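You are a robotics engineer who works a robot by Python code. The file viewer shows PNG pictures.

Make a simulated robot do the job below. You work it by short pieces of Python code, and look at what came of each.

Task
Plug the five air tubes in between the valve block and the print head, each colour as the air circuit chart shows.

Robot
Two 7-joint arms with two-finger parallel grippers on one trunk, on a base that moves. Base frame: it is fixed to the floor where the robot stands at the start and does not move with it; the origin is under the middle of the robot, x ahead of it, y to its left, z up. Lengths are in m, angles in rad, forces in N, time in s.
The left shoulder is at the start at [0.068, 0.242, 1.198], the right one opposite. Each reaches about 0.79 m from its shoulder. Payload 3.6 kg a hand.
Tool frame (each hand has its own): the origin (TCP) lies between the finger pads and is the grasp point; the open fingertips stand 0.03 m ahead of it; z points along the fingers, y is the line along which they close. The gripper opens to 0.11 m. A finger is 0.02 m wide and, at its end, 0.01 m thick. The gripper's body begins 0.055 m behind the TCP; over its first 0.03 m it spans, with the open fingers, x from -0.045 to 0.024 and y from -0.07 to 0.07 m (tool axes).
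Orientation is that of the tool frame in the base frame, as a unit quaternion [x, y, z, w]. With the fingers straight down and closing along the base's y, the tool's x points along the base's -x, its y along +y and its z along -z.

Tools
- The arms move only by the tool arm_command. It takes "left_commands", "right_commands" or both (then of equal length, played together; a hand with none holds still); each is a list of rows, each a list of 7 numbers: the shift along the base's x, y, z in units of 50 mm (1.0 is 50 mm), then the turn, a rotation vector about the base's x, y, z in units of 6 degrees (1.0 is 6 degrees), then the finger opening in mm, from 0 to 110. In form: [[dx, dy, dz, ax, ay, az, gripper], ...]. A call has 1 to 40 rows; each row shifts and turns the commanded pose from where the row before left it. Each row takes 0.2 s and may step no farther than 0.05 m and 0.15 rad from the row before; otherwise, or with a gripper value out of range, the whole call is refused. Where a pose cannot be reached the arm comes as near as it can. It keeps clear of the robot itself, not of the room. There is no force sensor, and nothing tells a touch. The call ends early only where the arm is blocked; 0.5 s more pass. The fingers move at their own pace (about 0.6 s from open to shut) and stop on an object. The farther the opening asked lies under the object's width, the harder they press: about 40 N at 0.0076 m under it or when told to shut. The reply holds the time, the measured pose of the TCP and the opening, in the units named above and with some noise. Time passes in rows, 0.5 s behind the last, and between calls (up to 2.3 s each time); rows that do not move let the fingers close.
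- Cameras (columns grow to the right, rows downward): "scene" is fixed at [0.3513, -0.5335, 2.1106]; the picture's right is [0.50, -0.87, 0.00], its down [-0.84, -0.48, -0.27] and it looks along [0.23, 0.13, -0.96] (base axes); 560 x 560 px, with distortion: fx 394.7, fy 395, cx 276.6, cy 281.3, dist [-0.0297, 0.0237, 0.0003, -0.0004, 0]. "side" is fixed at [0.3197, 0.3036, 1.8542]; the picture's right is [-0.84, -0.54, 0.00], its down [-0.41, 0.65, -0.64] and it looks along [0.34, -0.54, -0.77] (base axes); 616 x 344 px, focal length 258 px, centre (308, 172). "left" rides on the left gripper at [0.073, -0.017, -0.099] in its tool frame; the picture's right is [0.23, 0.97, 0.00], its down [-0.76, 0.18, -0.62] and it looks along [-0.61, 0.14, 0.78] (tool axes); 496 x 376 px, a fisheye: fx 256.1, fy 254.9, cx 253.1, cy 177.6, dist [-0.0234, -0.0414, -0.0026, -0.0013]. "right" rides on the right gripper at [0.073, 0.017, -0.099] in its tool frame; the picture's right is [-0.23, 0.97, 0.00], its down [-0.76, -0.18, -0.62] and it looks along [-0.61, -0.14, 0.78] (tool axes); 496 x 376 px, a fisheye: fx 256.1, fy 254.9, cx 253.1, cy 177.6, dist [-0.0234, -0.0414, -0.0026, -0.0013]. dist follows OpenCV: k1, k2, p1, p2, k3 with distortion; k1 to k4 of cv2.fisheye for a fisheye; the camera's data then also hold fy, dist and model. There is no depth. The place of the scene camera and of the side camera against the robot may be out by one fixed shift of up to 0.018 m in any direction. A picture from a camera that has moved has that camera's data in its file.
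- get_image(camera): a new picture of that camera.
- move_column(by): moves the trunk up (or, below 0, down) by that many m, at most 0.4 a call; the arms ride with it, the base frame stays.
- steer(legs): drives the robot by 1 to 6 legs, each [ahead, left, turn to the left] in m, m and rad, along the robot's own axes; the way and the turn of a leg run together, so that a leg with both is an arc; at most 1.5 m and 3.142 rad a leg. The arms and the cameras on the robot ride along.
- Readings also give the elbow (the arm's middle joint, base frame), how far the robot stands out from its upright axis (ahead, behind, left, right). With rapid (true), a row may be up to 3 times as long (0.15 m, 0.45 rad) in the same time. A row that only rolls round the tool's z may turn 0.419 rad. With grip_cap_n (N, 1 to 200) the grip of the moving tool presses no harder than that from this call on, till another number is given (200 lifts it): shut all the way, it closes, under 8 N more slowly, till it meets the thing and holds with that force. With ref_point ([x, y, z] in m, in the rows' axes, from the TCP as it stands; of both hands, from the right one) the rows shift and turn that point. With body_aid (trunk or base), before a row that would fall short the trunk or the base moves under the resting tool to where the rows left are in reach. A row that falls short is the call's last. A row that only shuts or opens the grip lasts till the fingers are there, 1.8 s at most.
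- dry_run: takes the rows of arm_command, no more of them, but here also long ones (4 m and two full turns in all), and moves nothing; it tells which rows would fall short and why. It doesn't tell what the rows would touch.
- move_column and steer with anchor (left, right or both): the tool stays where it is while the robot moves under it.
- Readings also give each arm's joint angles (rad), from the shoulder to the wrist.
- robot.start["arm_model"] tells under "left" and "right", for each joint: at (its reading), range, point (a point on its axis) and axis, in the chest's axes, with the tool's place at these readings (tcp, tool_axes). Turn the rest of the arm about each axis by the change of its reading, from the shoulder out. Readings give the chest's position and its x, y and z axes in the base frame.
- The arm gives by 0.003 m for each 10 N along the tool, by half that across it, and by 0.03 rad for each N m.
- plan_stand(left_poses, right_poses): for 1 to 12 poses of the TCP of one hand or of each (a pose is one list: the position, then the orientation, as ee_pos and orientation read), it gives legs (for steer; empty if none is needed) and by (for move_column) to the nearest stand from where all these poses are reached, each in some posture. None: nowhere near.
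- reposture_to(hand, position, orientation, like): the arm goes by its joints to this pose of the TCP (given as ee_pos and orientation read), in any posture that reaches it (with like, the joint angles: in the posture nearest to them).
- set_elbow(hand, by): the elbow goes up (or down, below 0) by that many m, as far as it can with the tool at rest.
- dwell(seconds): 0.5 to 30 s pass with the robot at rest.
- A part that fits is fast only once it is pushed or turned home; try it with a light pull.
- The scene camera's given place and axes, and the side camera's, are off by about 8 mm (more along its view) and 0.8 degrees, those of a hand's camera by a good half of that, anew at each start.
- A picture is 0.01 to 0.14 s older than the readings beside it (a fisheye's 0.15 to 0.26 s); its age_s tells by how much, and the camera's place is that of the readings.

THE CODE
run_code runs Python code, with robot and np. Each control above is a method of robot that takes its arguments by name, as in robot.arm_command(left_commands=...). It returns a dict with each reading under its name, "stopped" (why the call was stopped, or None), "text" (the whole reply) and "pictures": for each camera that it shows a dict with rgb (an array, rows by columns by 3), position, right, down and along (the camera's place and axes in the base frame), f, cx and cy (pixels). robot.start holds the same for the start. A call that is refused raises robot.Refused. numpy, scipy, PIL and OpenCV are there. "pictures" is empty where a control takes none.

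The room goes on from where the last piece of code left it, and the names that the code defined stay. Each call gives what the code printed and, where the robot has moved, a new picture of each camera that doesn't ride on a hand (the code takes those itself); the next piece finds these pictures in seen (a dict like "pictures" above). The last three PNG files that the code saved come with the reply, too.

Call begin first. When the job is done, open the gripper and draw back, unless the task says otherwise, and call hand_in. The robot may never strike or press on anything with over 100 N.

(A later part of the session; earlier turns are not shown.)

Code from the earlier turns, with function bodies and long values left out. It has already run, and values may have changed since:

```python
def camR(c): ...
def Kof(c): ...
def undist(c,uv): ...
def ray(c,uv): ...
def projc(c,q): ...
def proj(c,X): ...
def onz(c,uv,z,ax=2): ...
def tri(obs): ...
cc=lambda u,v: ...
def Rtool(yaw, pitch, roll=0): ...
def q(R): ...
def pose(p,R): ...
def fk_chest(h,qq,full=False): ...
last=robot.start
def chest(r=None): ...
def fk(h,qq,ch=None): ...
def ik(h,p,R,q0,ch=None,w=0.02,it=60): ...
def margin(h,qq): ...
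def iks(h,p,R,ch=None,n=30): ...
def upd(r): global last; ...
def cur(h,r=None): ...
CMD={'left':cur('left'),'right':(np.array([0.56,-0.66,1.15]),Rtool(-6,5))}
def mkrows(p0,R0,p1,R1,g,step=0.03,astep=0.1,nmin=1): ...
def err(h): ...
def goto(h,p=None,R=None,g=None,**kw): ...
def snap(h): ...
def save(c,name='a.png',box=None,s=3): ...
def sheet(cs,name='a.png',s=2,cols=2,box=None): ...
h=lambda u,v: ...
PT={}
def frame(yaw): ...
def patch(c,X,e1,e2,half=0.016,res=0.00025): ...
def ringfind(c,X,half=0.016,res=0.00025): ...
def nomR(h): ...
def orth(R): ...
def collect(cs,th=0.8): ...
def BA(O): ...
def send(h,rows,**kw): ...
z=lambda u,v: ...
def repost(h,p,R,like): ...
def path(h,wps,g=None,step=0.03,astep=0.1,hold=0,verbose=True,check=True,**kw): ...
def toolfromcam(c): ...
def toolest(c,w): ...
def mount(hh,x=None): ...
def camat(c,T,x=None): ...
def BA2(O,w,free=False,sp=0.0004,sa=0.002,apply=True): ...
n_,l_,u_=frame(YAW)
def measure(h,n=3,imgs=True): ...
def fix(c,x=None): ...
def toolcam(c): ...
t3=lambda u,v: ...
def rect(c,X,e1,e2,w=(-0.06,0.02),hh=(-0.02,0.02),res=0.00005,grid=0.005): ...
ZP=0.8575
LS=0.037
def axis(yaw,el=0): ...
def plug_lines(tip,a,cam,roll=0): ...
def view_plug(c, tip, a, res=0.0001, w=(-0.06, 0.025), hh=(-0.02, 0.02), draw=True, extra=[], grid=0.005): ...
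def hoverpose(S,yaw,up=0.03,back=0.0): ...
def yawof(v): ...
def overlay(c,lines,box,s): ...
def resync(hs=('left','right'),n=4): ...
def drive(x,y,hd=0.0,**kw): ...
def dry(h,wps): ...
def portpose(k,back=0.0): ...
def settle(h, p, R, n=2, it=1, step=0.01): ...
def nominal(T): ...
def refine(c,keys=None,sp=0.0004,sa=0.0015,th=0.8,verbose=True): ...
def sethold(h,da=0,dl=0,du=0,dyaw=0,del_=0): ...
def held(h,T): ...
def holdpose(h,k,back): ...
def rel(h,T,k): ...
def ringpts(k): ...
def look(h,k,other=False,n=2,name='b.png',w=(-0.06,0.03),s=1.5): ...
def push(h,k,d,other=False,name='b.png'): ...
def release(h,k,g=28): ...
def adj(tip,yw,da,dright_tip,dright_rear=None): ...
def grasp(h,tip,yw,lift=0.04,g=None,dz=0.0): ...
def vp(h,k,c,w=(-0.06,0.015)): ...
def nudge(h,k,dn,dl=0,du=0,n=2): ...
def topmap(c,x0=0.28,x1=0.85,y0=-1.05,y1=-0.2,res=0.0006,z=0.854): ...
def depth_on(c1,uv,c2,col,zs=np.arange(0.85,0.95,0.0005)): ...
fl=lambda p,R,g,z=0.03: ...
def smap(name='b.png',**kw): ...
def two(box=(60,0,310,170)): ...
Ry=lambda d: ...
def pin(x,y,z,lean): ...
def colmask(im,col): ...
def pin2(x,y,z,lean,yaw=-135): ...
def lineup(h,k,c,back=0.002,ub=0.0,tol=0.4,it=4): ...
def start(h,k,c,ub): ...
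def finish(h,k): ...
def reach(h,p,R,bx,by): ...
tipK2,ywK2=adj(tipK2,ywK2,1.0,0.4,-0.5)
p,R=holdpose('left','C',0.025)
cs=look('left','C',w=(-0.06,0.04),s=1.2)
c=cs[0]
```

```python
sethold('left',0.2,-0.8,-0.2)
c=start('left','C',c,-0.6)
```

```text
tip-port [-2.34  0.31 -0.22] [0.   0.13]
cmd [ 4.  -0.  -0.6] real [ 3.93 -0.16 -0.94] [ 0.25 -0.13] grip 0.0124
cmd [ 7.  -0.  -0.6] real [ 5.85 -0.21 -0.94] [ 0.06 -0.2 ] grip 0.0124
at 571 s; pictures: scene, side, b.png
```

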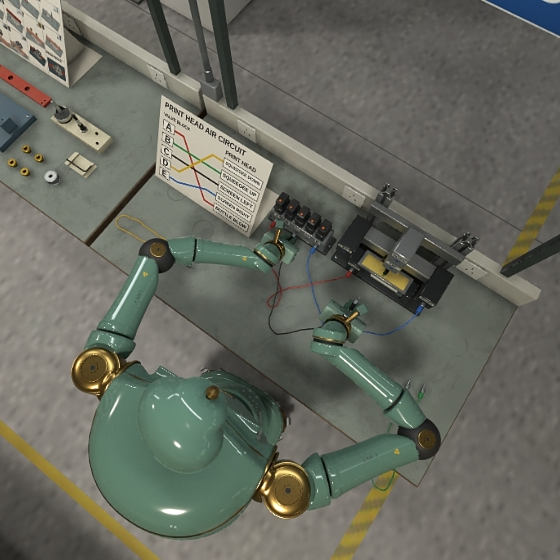

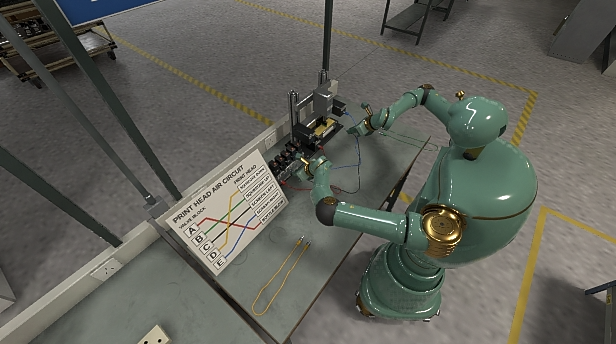

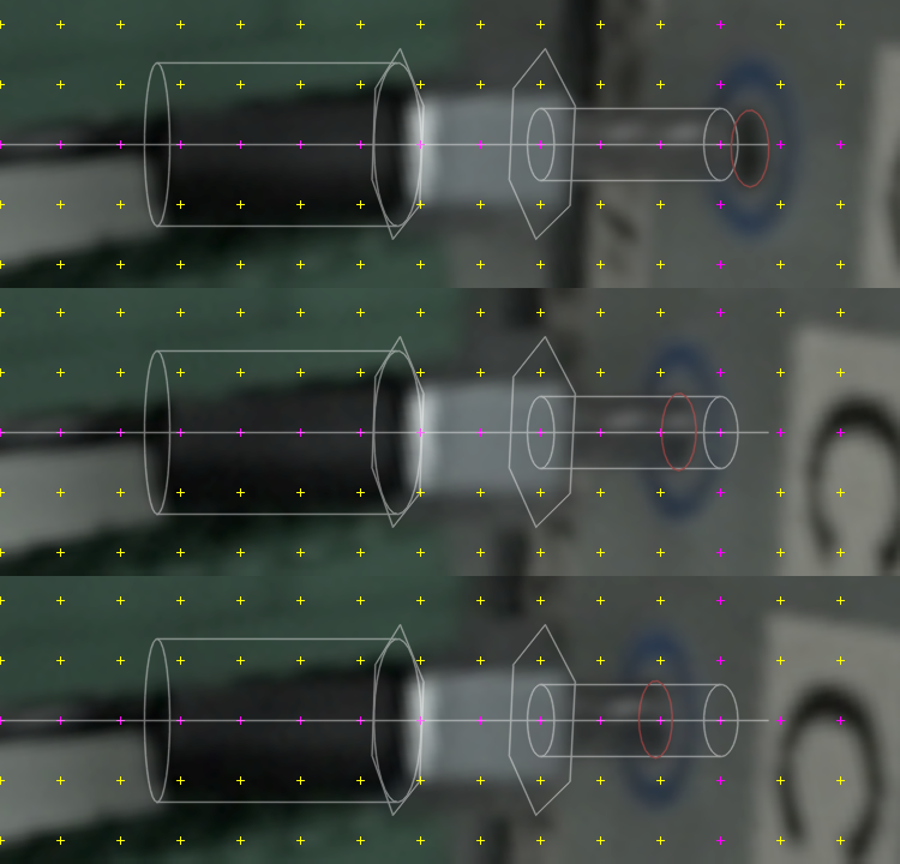

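```python
print(finish('left','C'))
```

```text
cmd [13.  -0.  -0.6] real [10.24 -0.23 -1.02] [ 0.16 -0.33] grip 0.0124
cmd [19.  -0.  -0.6] real [15.72 -0.23 -1.01] [ 0.12 -0.48] grip 0.0124
cmd [23.  -0.  -0.6] real [15.72 -0.25 -1.32] [ 0.19 -0.95] grip 0.0124
cmd [11.3  0.  -0.6] real [15.45 -0.27 -1.05] [0.14 0.56] grip 0.0124
left at [ 0.7424 -0.3274  0.9571] err mm [ 0.5 -2.2 -0.2] deg [0.05 0.03 0.09] grip 0.0279 marg 0.72 t 582.9
True
at 584 s; pictures: scene, side, b.png
```

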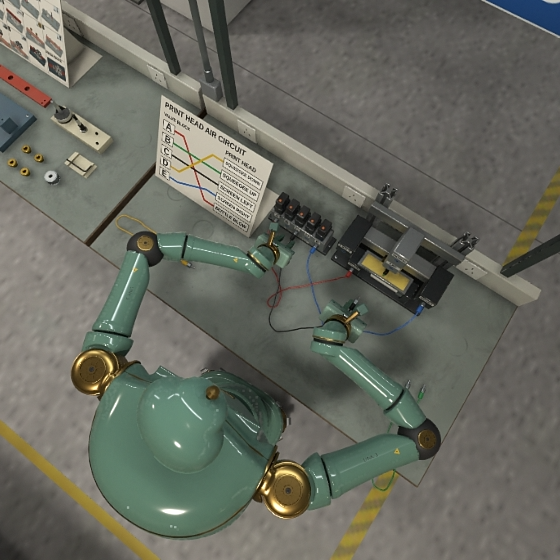

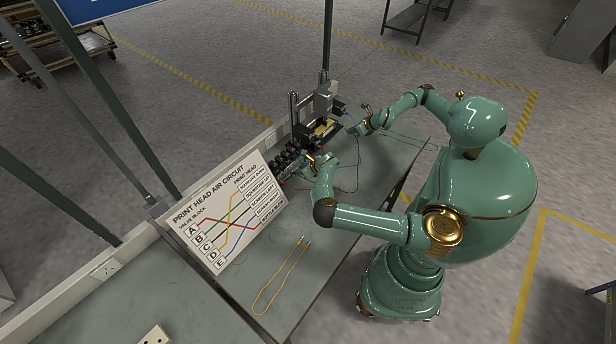

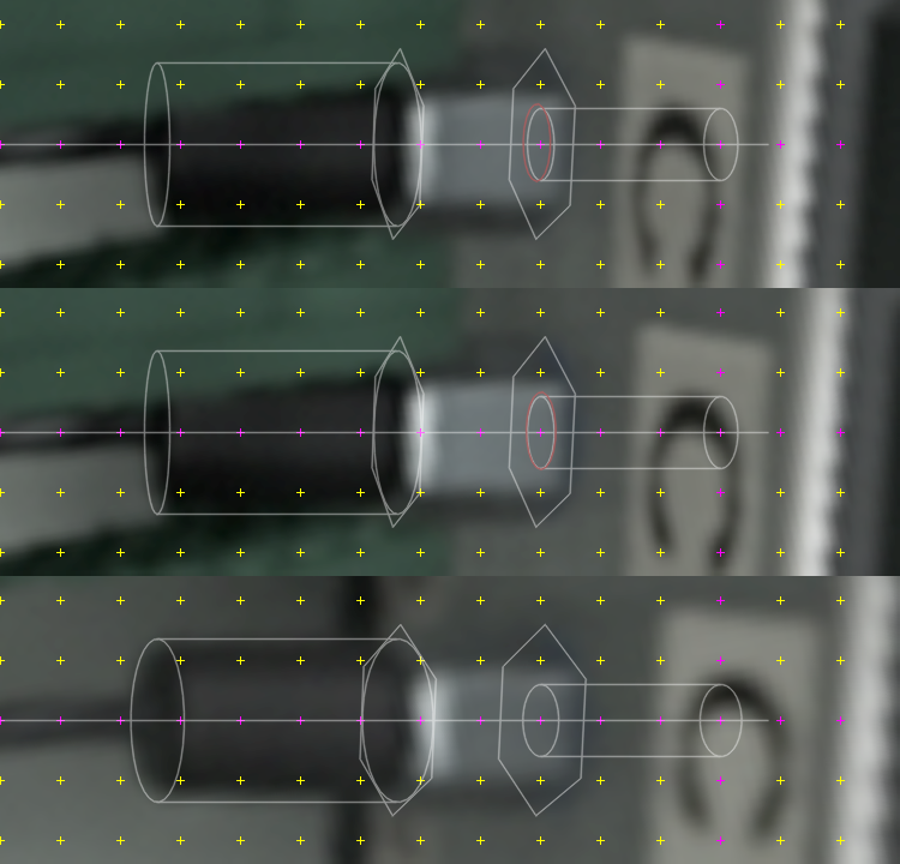

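```python
path('left',[(np.array([0.70,-0.31,1.02]),None),(np.array([0.62,-0.24,1.08]),None)],step=0.025)
p,R=holdpose('right','LEFT',0.025)
path('right',[(p-0.04*n_+[0,0,0.03],R),(p-0.008*n_+[0,0,0.005],R),(p,R)],step=0.015)
cs=look('right','LEFT',w=(-0.06,0.04),s=1.2); c=cs[0]
save(c,'a.png',s=2)
```

```text
left at [ 0.6191 -0.2409  1.0797] err mm [-0.9 -0.9 -0.3] deg [ 0.04 -0.12  0.09] grip 0.0279 marg 0.27 t 586.1
right at [ 0.7217 -0.4939  1.0009] err mm [-1.8  1.6 -0.3] deg [-0.07 -0.11  0.16] grip 0.0121 marg 0.82 t 589.1
right rings ['LEFT'] shift [-0.4  -0.69 -0.3 ] [-0.01  0.02 -0.04] res px 0.06
tip-port [-27.36   0.93  -0.71] [0.17 0.12]
at 590 s; pictures: scene, side, b.png, a.png
```

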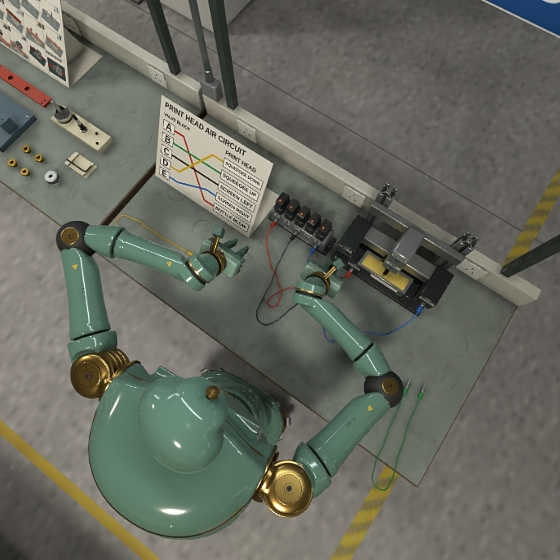

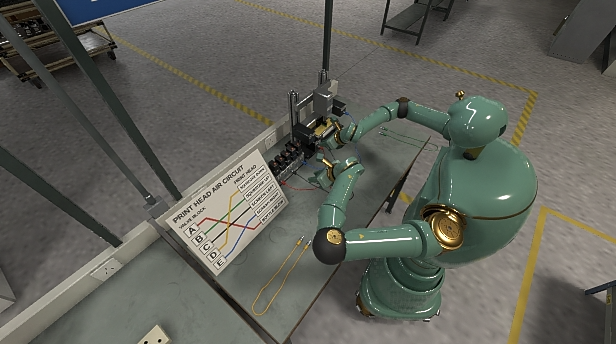

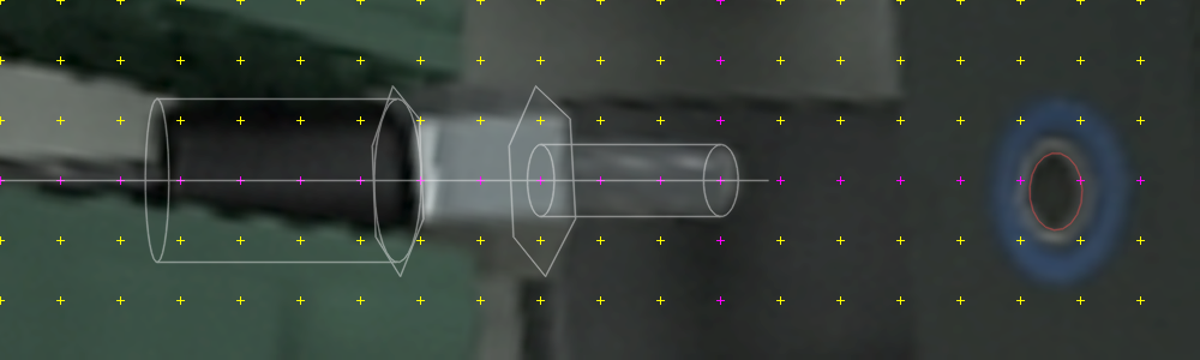

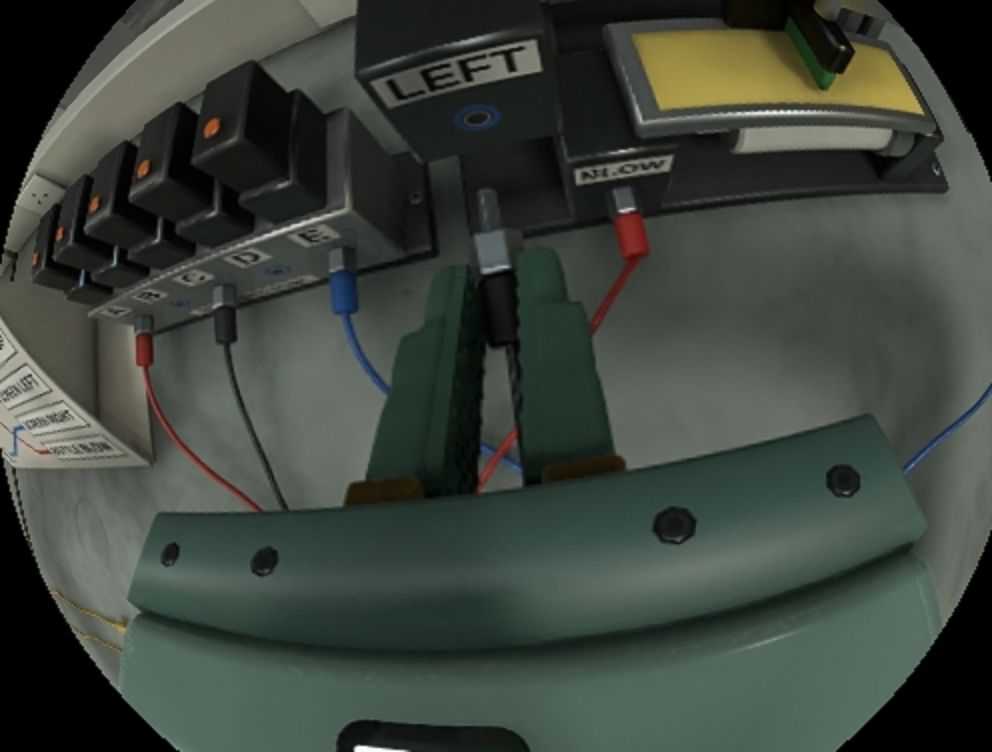

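```python
sethold('right',0.0,0.0,-0.1,-0.3)
c=start('right','LEFT',c,-0.9)
```

```text
tip-port [-1.19  0.34  1.12] [-0.13 -0.05]
tip-port [-1.52 -0.15 -0.41] [-0.2   0.03]
no rings
cmd [ 4.   -0.27 -2.31] real [ 5.34  1.66 -1.37] [-0.06 -0.02] grip 0.0121
cmd [ 7.   -0.27 -2.31] real [ 5.49  0.05 -1.97] [-0.1  -0.28] grip 0.0121
at 599 s; pictures: scene, side, b.png
```

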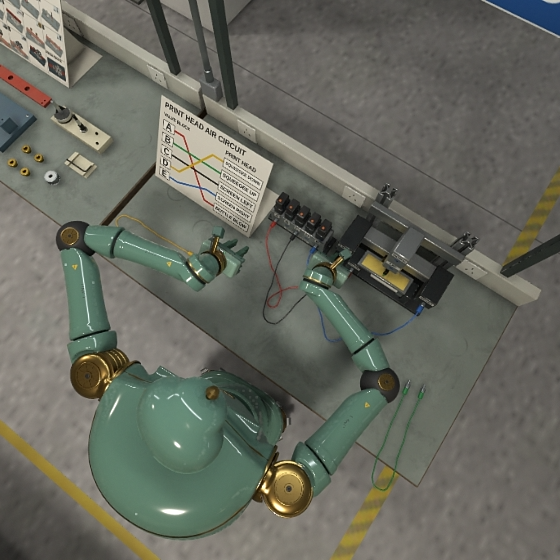

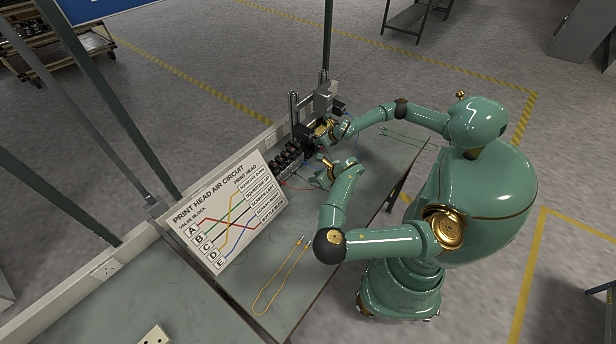

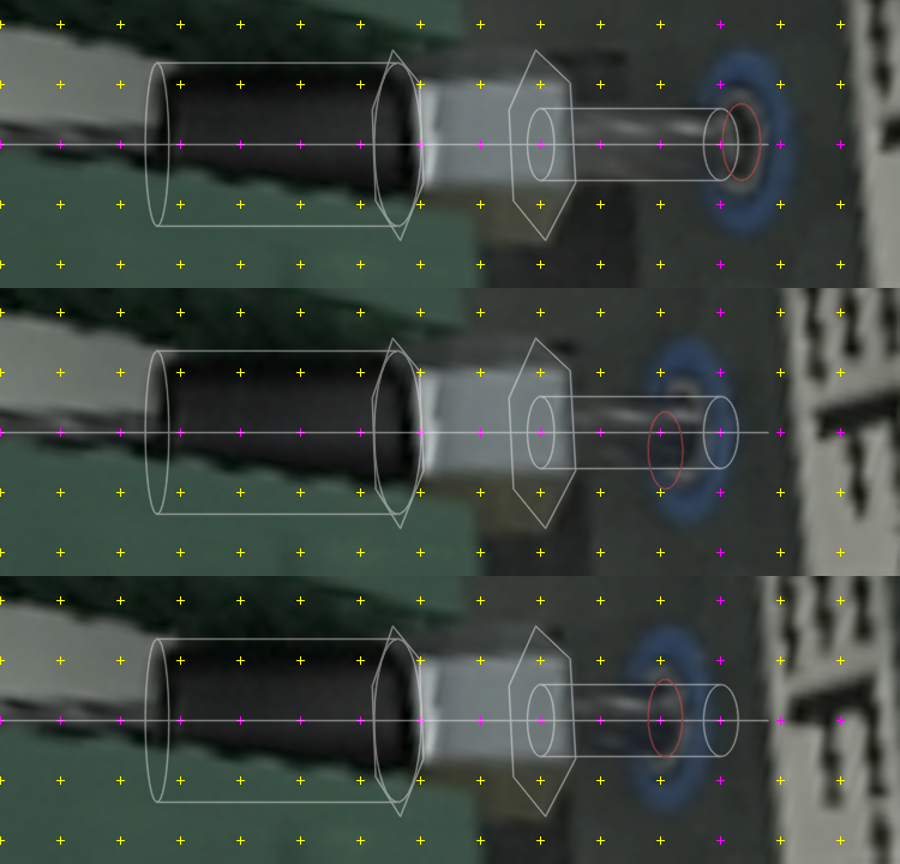

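```python
CMD['right']=(CMD['right'][0],CMD['right'][1])
c=nudge('right','LEFT',2,0,0.6)
print(finish('right','LEFT'))
```

```text
cmd [ 9.   -0.27 -1.71] real [ 7.65 -0.02 -1.5 ] [ 0.15 -0.41] grip 0.0121
no rings
cmd [13.   -0.27 -1.71] real [10.4   0.59 -1.08] [ 0.18 -0.67] grip 0.0121
no rings
cmd [19.   -0.27 -1.71] real [16.47  0.07 -1.49] [ 0.02 -0.56] grip 0.0121
no rings
cmd [23.   -0.27 -1.71] real [16.1  -0.6  -1.09] [ 0.06 -0.93] grip 0.0121
no rings
cmd [11.3  -0.27 -1.71] real [15.01 -0.08 -1.12] [0.07 0.31] grip 0.0121
right at [ 0.7226 -0.4968  1.04  ] err mm [-1.3 -0.9  0.5] deg [ 0.1   0.13 -0.32] grip 0.0279 marg 0.81 t 612.8
True
at 614 s; pictures: scene, side, b.png
```

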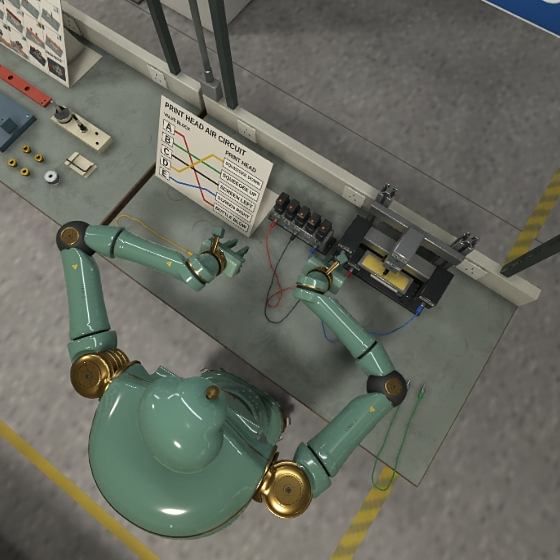

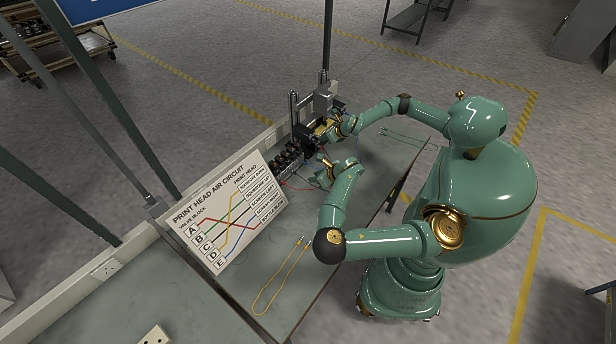

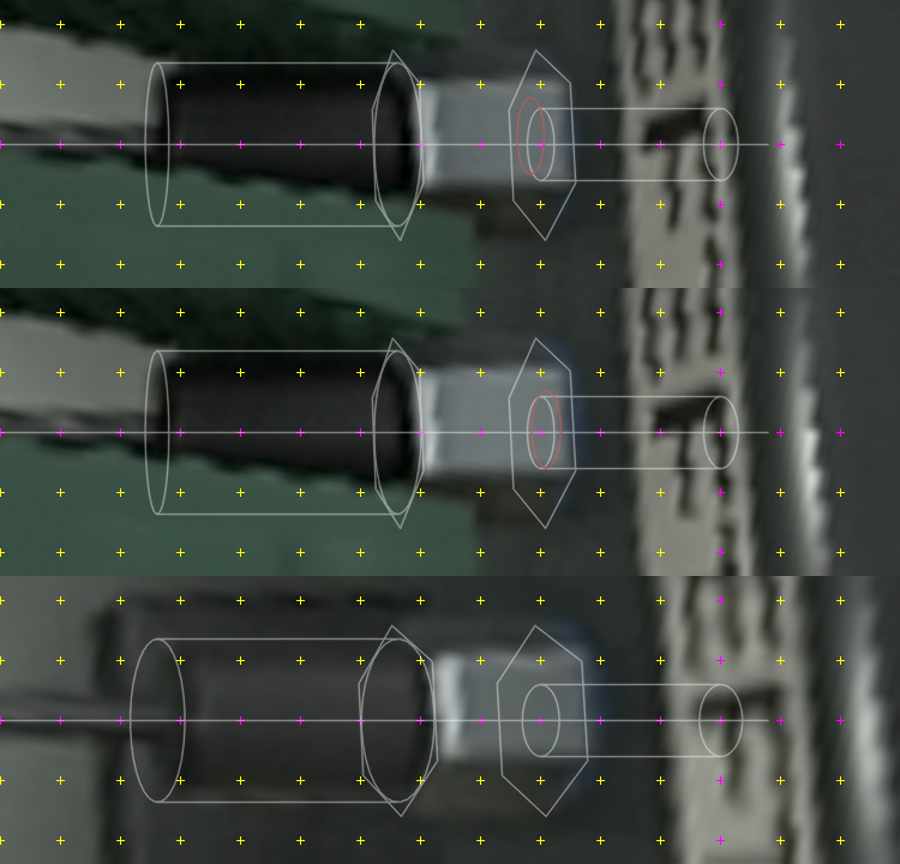

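```python
path('right',[(np.array([0.68,-0.49,1.08]),None),(np.array([0.67,-0.42,1.06]),Rtool(15,35))],step=0.02)
c=refine(measure('right',3))
save(c,'a.png',s=2)
im=rect(c,PT['C'],-l_,-u_,(-0.11,0.11),(-0.035,0.04),0.0002,1.0)
save(im,'b.png',s=1)
```

```text
right at [ 0.6684 -0.4208  1.062 ] err mm [-1.6 -0.8  2. ] deg [ 0.17 -0.02 -0.14] grip 0.0279 marg 0.56 t 616.0
no rings
at 617 s; pictures: scene, side, a.png, b.png
```

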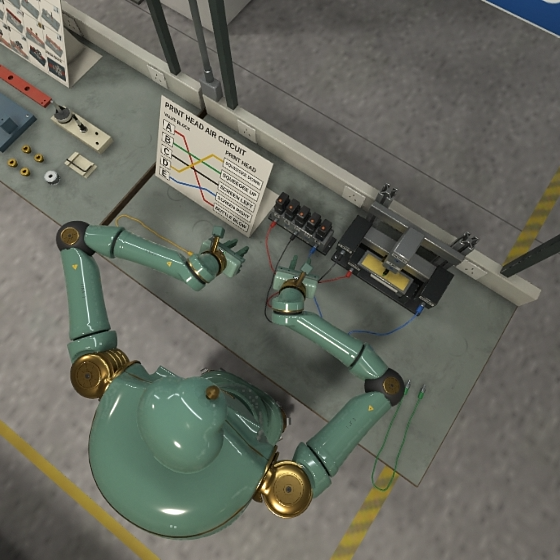

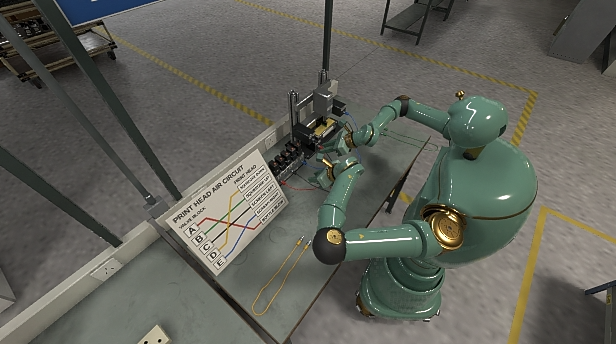

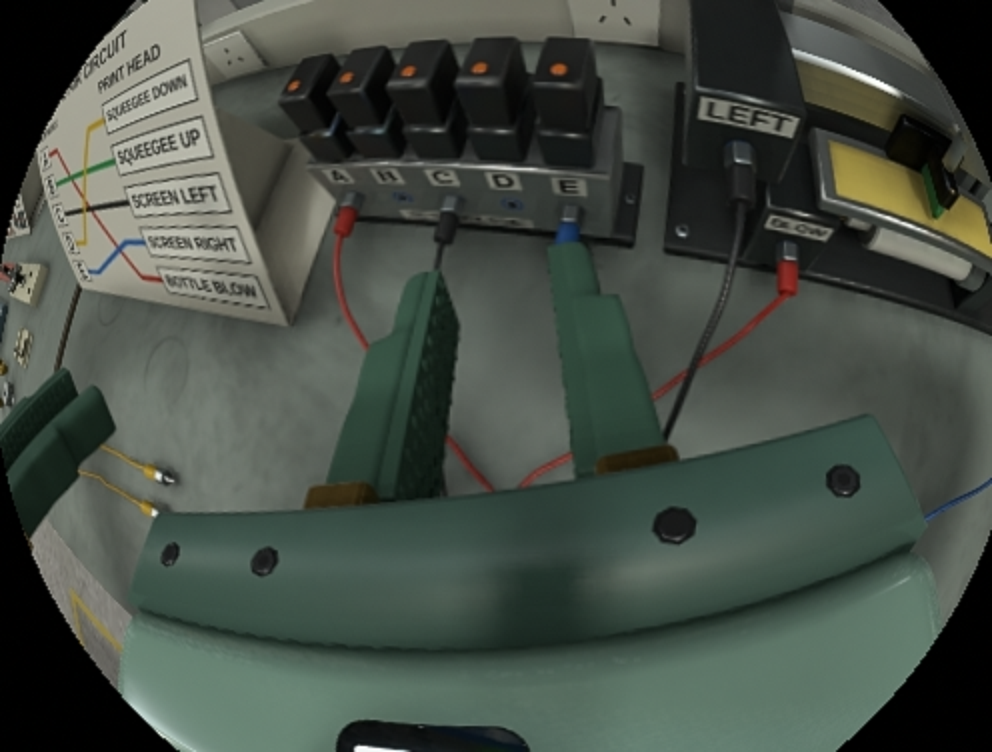

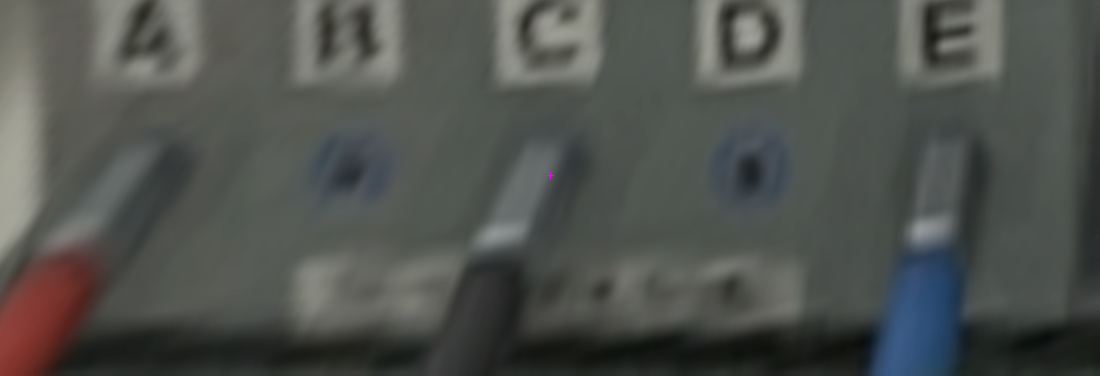

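```python
path('right',[(np.array([0.62,-0.52,1.12]),Rtool(0,45)),(np.array([0.61,-0.66,1.12]),Rtool(0,45))],step=0.03)
for b in [(0.04,-0.70),(0.04,-0.78),(0.0,-0.78),(0.0,-0.85),(0.04,-0.85),(-0.04,-0.8)]:
    print(b,'R',reach('right',*hoverpose((0.55,-0.919,ZP),0,0.0),*b),reach('right',*hoverpose((0.55,-0.919,ZP),0,0.12),*b),'L',reach('left',*hoverpose((0.538,-0.871,ZP),0,0.0),*b),reach('left',*hoverpose((0.538,-0.871,ZP),0,0.1),*b))
print(last['text'][:1500])
```

```text
right at [ 0.6088 -0.6598  1.1211] err mm [-1.2  0.2  1.1] deg [ 0.15  0.18 -0.06] grip 0.0279 marg 0.23 t 619.9
(0.04, -0.7) R (0.0, 0.41, 4) (0.0, 0.23, 4) L (0.0, 0.01, 2) (0.0001, 0.05, 2)
(0.04, -0.78) R (0.0, 0.47, 4) (0.0001, 0.29, 4) L (0.0, 0.28, 2) (0.0002, 0.31, 2)
(0.0, -0.78) R (0.0, 0.61, 4) (0.0, 0.44, 4) L (0.0, 0.27, 2) (0.0001, 0.32, 2)
(0.0, -0.85) R (0.0001, 0.71, 4) (0.0, 0.55, 4) L (0.0001, 0.49, 2) (0.0, 0.53, 2)
(0.04, -0.85) R (0.0001, 0.57, 4) (0.0, 0.4, 4) L (0.0001, 0.49, 2) (0.0, 0.52, 2)
(-0.04, -0.8) R (0.0001, 0.79, 4) (0.0001, 0.63, 4) L (0.0, 0.32, 2) (0.0001, 0.37, 2)
time_s: 619.9
left_ee_pos: [0.6193, -0.2404, 1.0786]
left_orientation: [0.923, -0.047, 0.383, 0.019]
left_grip_width: 0.0279
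left_joint angles: [1.958, 0.824, -1.787, 2.246, 1.342, -1.531, -1.225]
left_elbow: [0.4085, 0.0506, 1.2499]
right_ee_pos: [0.6088, -0.6598, 1.1211]
right_orientation: [0.924, -0.001, 0.381, -0.001]
right_grip_width: 0.0279
right_joint angles: [1.663, 1.112, -1.293, 2.286, 1.531, -1.738, -1.445]
right_elbow: [0.3417, -0.9102, 1.1977]
right joints allow a turn about the tool's z of: [4.363, -1.571]
trunk travel left (down, up): [-0.312, 0.451]
robot x, y, heading: [0.1131, -0.4022, -0.006]
stands out: [0.538, 0.316, 0.519, 0.575]
chest position: [0.16, -0.402, 1.1999]
chest axes: [[0.9905, -0.0009, -0.1373], [0.0009, 1.0, 0.0], [0.1373, -0.0001, 0.9905]]
at 620 s; pictures: scene, side
```

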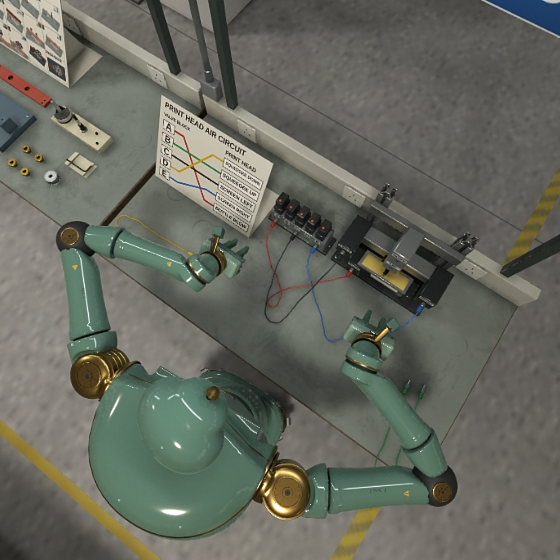

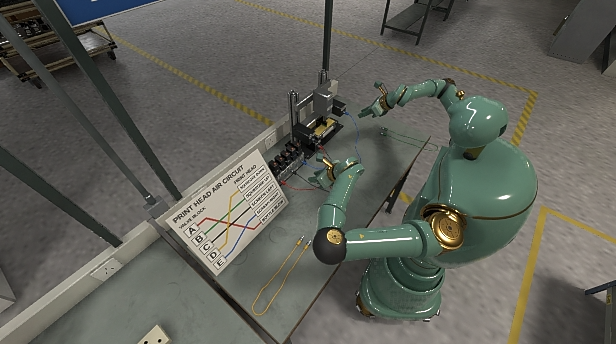

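```python
drive(0.0,-0.45); drive(0.0,-0.82)
tipG=np.array([0.577,-0.871,ZP]); ywG=1
p,R=hoverpose(tipG-LS*axis(ywG),ywG,0.035)
path('right',[(np.array([0.50,-1.12,1.10]),None)])
path('left',[(np.array([0.51,-0.84,1.03]),R),(p+[0,0,0.04],R),(p,R)],g=24,step=0.03)
c=measure('left',3)
save(c,'a.png',s=2); save(view_plug(c,tipG,axis(ywG)),'b.png',s=1.2)
```

```text
base [-0.0034, -0.4487, 0.007] None [ 0.5054 -0.2853  1.0793] [ 0.4995 -0.7048  1.1204]
base [-0.0012, -0.8235, -0.001] None [ 0.5068 -0.6678  1.0796] [ 0.4969 -1.0868  1.1208]
right at [ 0.5006 -1.122   1.0986] err mm [ 0.6 -2.  -1.4] deg [-0. -0. -0.] grip 0.0279 marg 0.24 t 629.1
left at [ 0.5246 -0.8709  0.9128] err mm [-0.9  1.  -1.6] deg [ 0.01 -0.18 -0.13] grip 0.0243 marg 0.43 t 631.8
at 633 s; pictures: scene, side, a.png, b.png
```

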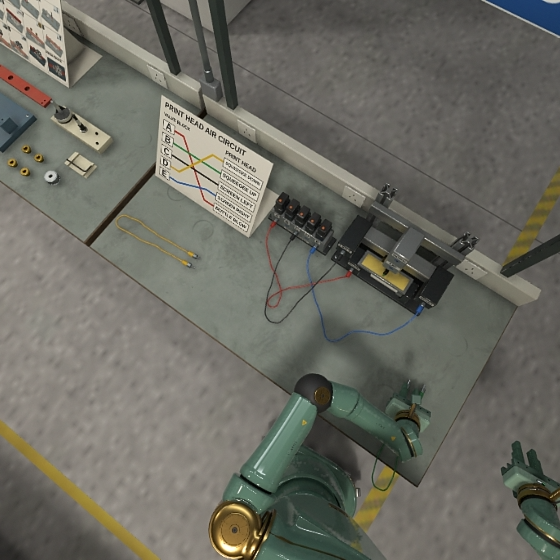

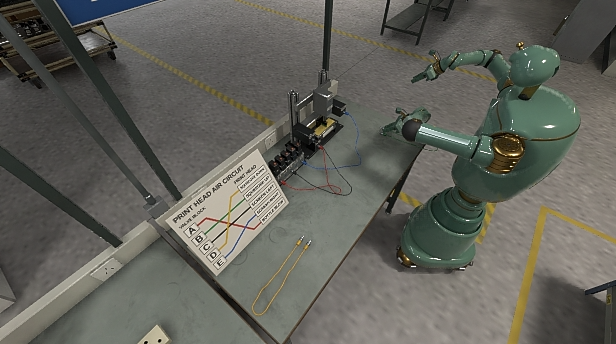

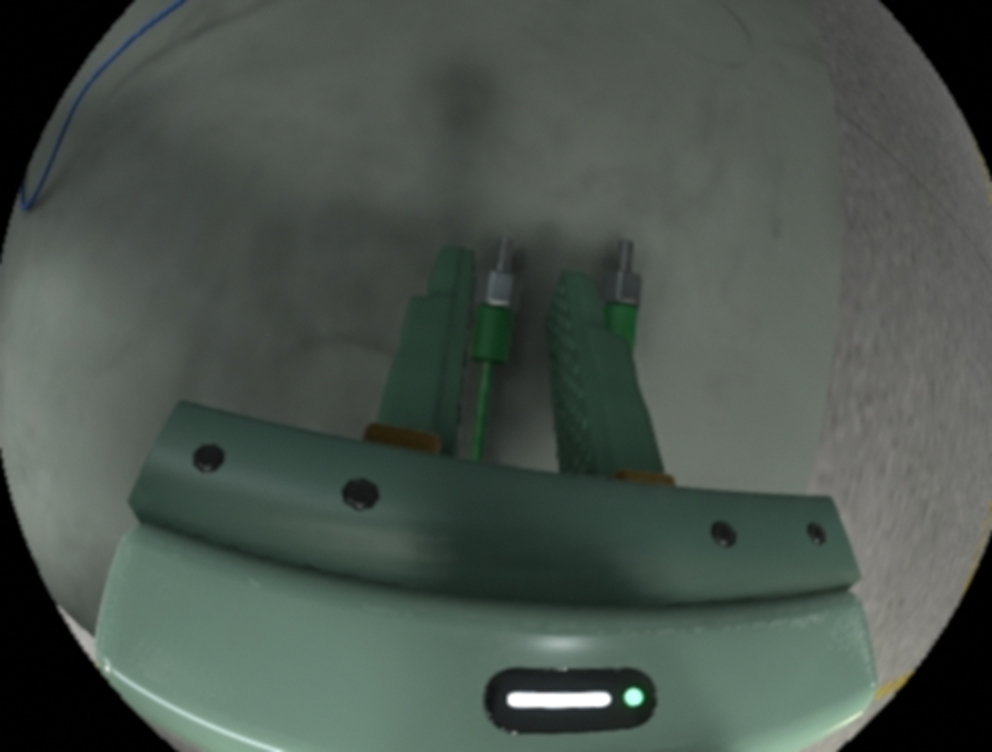

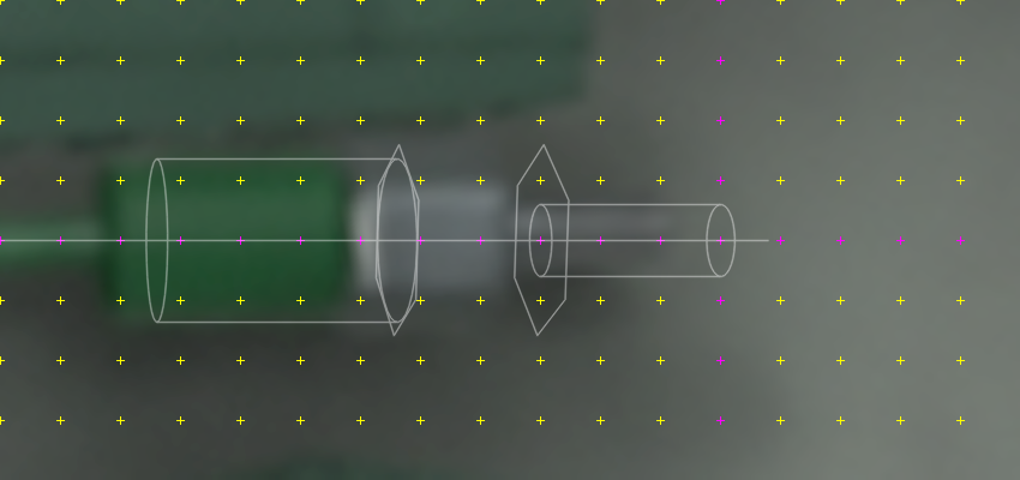

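```python
print(onz(c,h(627,241),ZP),onz(c,h(622,330),ZP))
tipG,ywG=adj(tipG,ywG,-4.3,-0.2,0.2)
CMD['left']=c['T']
c=grasp('left',tipG,ywG,g=24)
```

```text
[ 0.5838 -0.9173  0.8575] [ 0.5475 -0.92    0.8575]
err [-0.6 -1.5  0.3]
err [ 1.6 -0.2  2.1]
closed err [ 0.7 -0.3 -0.6] grip 0.0121
left at [ 0.5203 -0.8712  0.9194] err mm [0.3 0.9 0.7] deg [0.08 0.08 0.41] grip 0.0121 marg 0.42 t 641.7
at 643 s; pictures: scene, side, b.png, a.png
```

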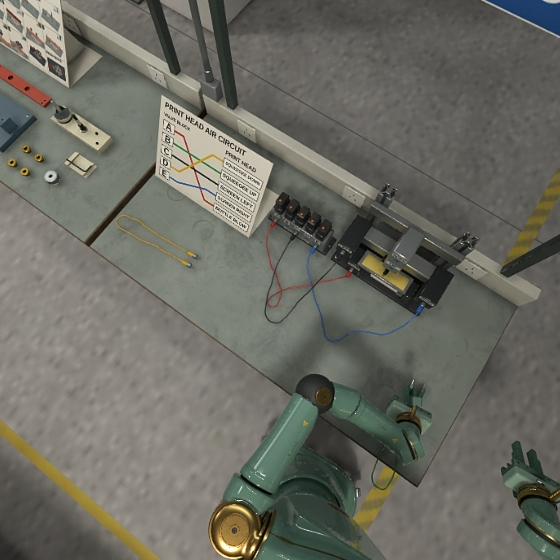

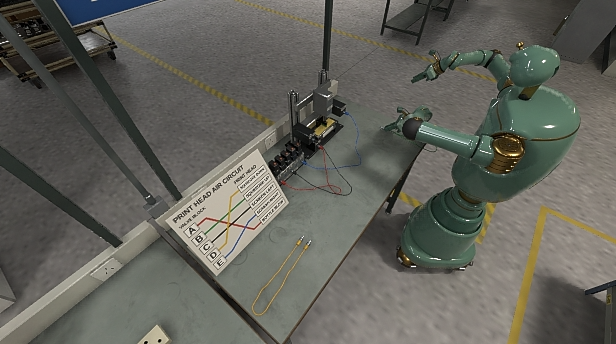

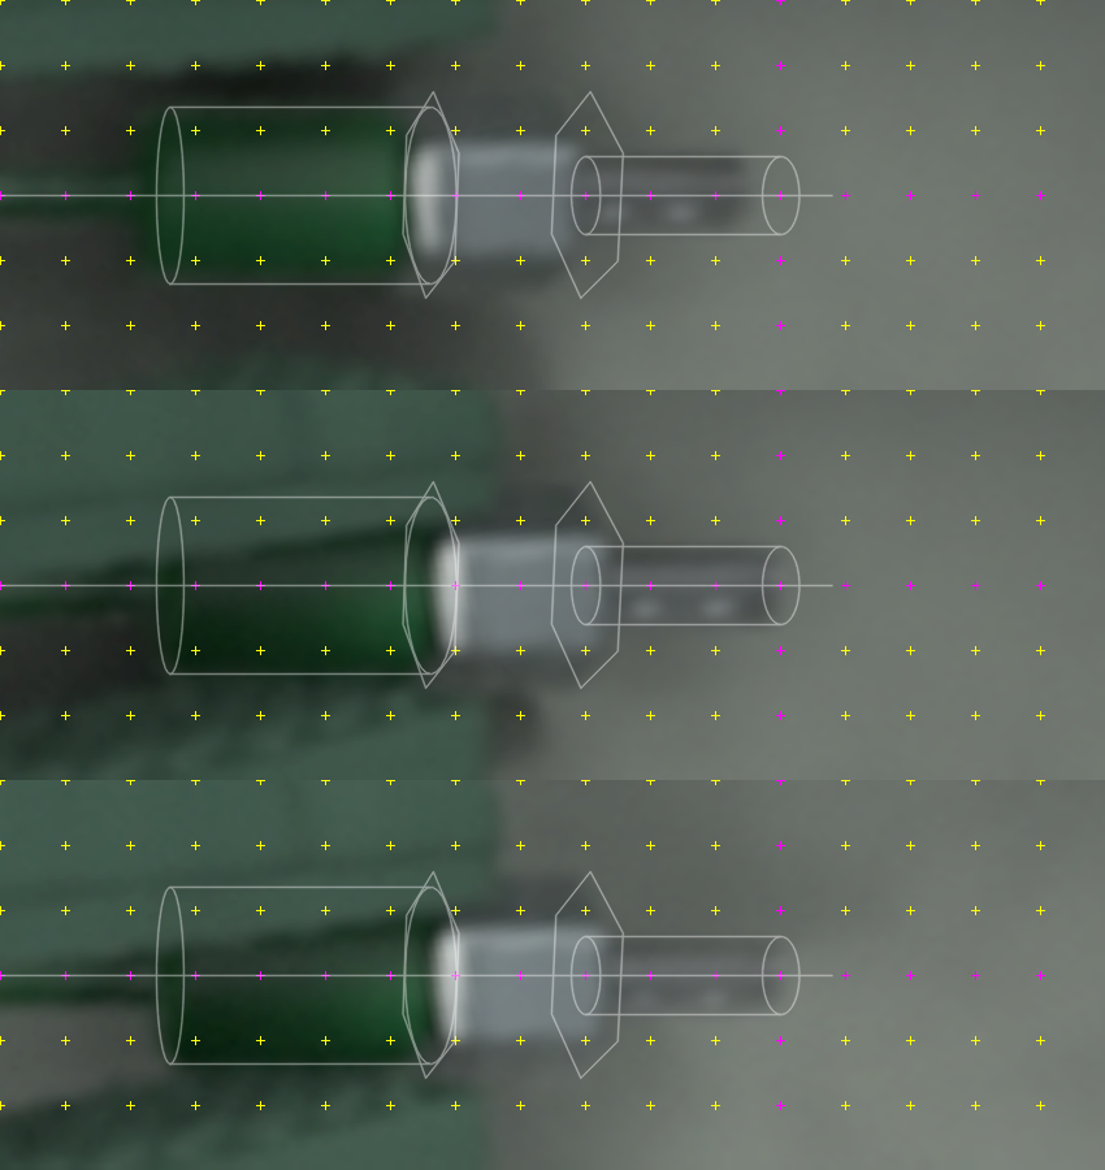

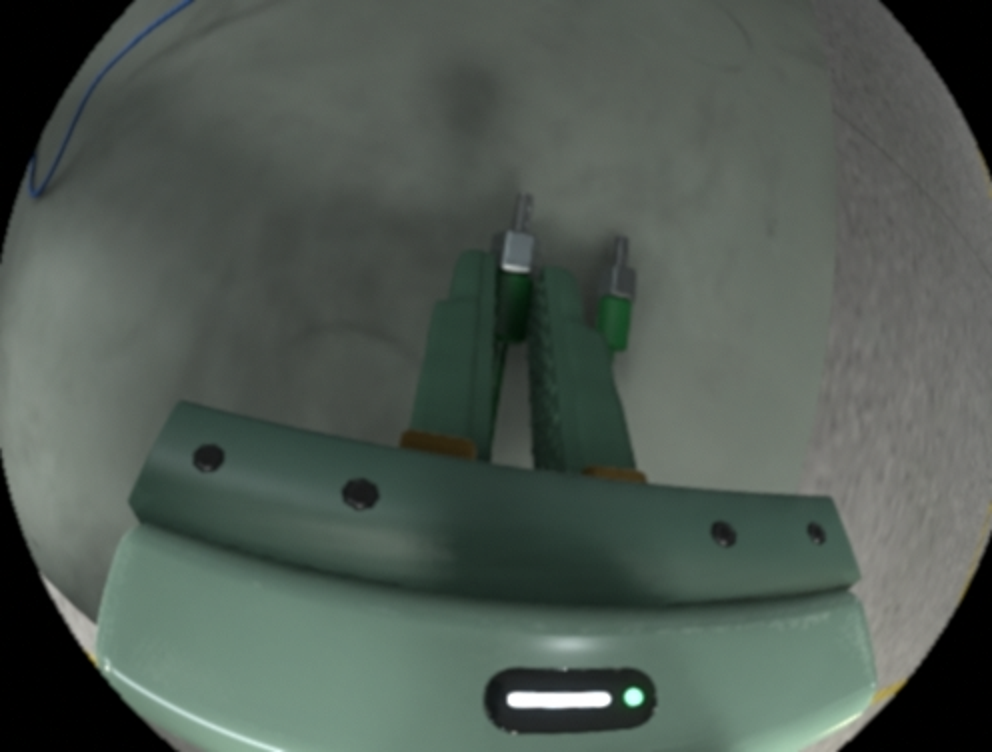

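```python
sethold('left',-0.2,-0.3,0.4,0.4)
path('left',[(np.array([0.52,-0.84,0.97]),None),(np.array([0.52,-0.69,1.01]),Rtool(0,45))],step=0.02)
cs=smap('a.png',x0=0.2,x1=0.9,y0=-1.1,y1=-0.5,res=0.0008)
```

```text
left at [ 0.5197 -0.6902  1.0097] err mm [-0.3 -0.2 -0.3] deg [-0.09 -0.03  0.21] grip 0.0121 marg 0.36 t 645.7
at 646 s; pictures: scene, side, a.png
```

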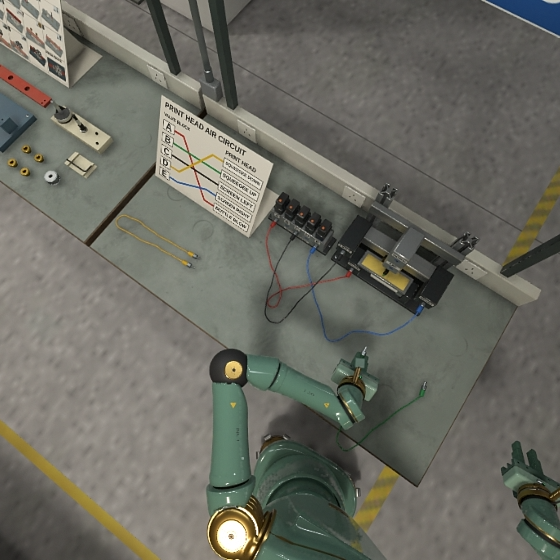

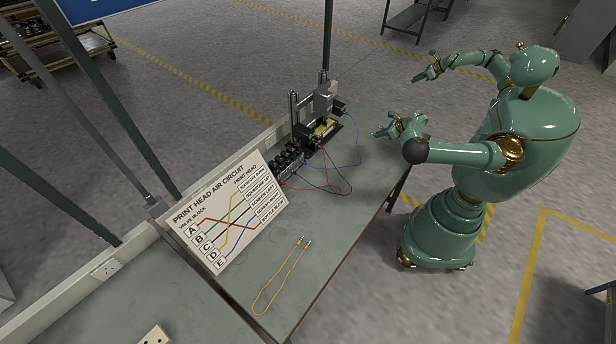

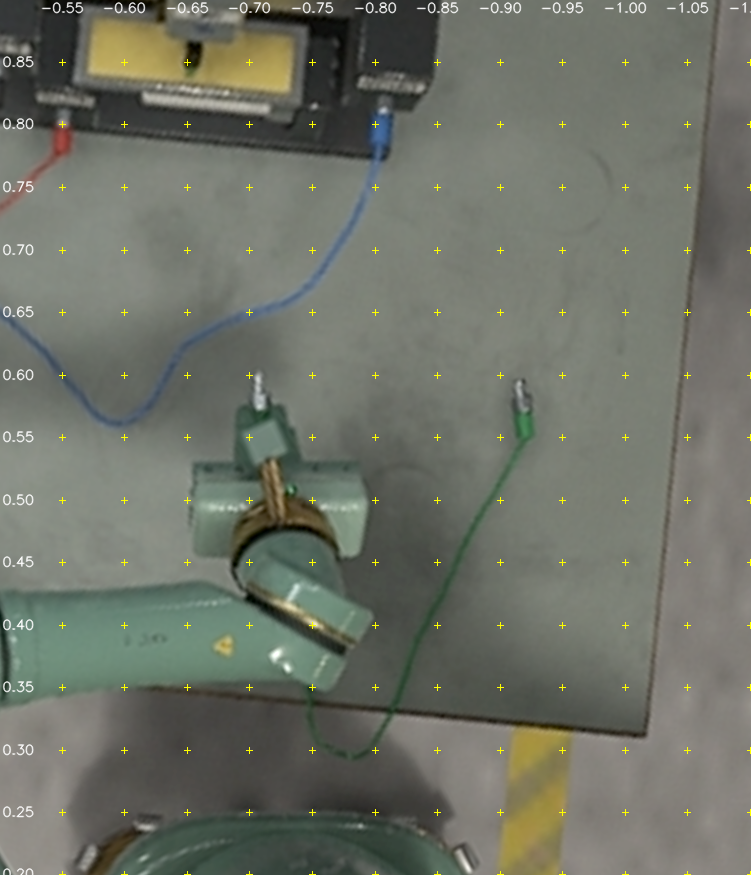

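```python
tipG2=np.array([0.594,-0.915,ZP]); ywG2=8
p,R=hoverpose(tipG2-LS*axis(ywG2),ywG2,0.035)
path('right',[(np.array([0.53,-0.97,1.02]),R),(p+[0,0,0.04],R),(p,R)],g=24,step=0.03)
c=measure('right',3)
save(c,'a.png',s=2); save(view_plug(c,tipG2,axis(ywG2)),'b.png',s=1.2)
```

```text
right at [ 0.5428 -0.9243  0.9146] err mm [-0.2 -2.1  0.2] deg [0.37 0.02 0.09] grip 0.0237 marg 0.6 t 648.4
at 650 s; pictures: scene, side, a.png, b.png
```

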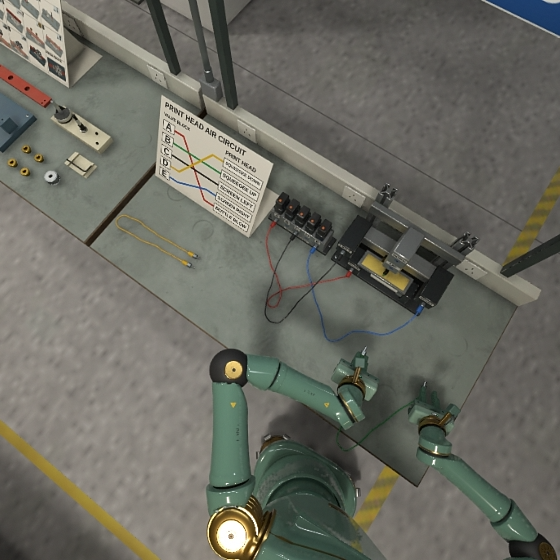

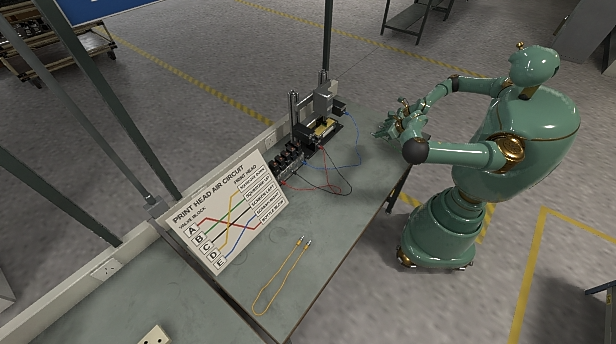

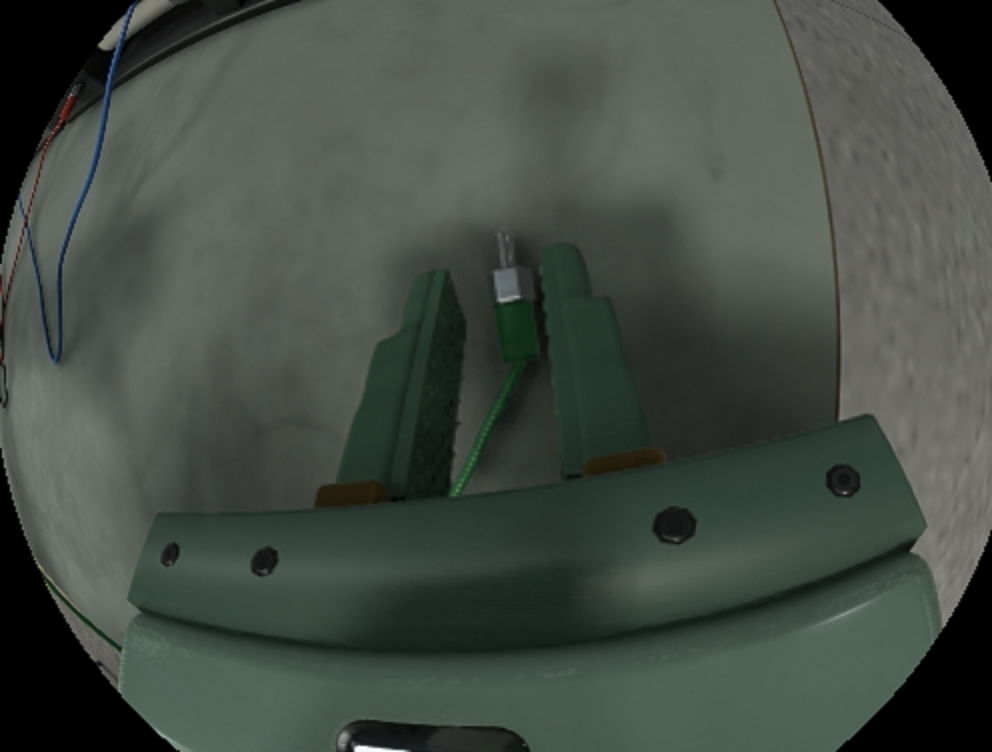

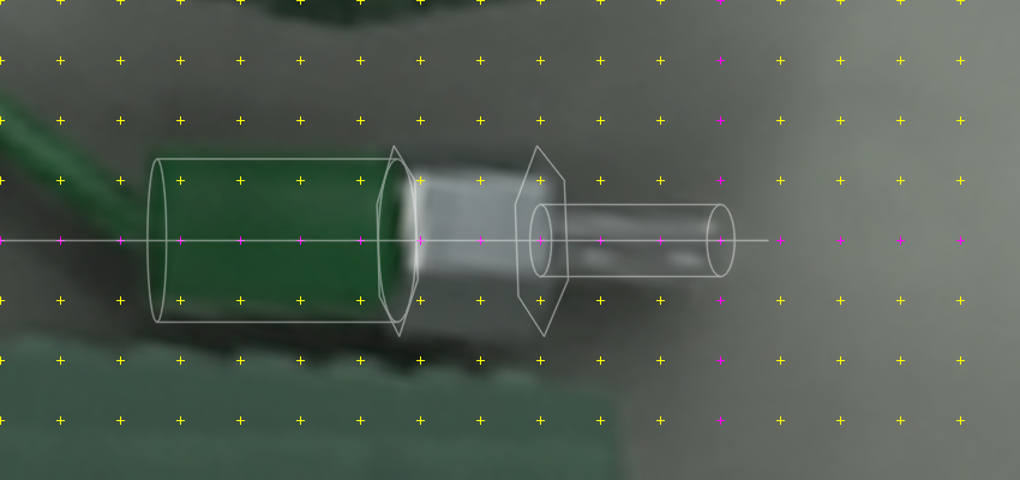

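```python
tipG2,ywG2=adj(tipG2,ywG2,-0.4,0.4,-0.8)
CMD['right']=c['T']
c=grasp('right',tipG2,ywG2,g=24)
```

```text
err [-0.8  0.9 -1.2]
err [-0.4 -0.9  2.6]
closed err [ 1.1 -0.2  0.7] grip 0.0117
right at [ 0.5439 -0.9208  0.9203] err mm [ 1.1 -0.2  1.9] deg [-0.21 -0.02 -0.04] grip 0.0117 marg 0.6 t 658.4
at 659 s; pictures: scene, side, b.png, a.png
```

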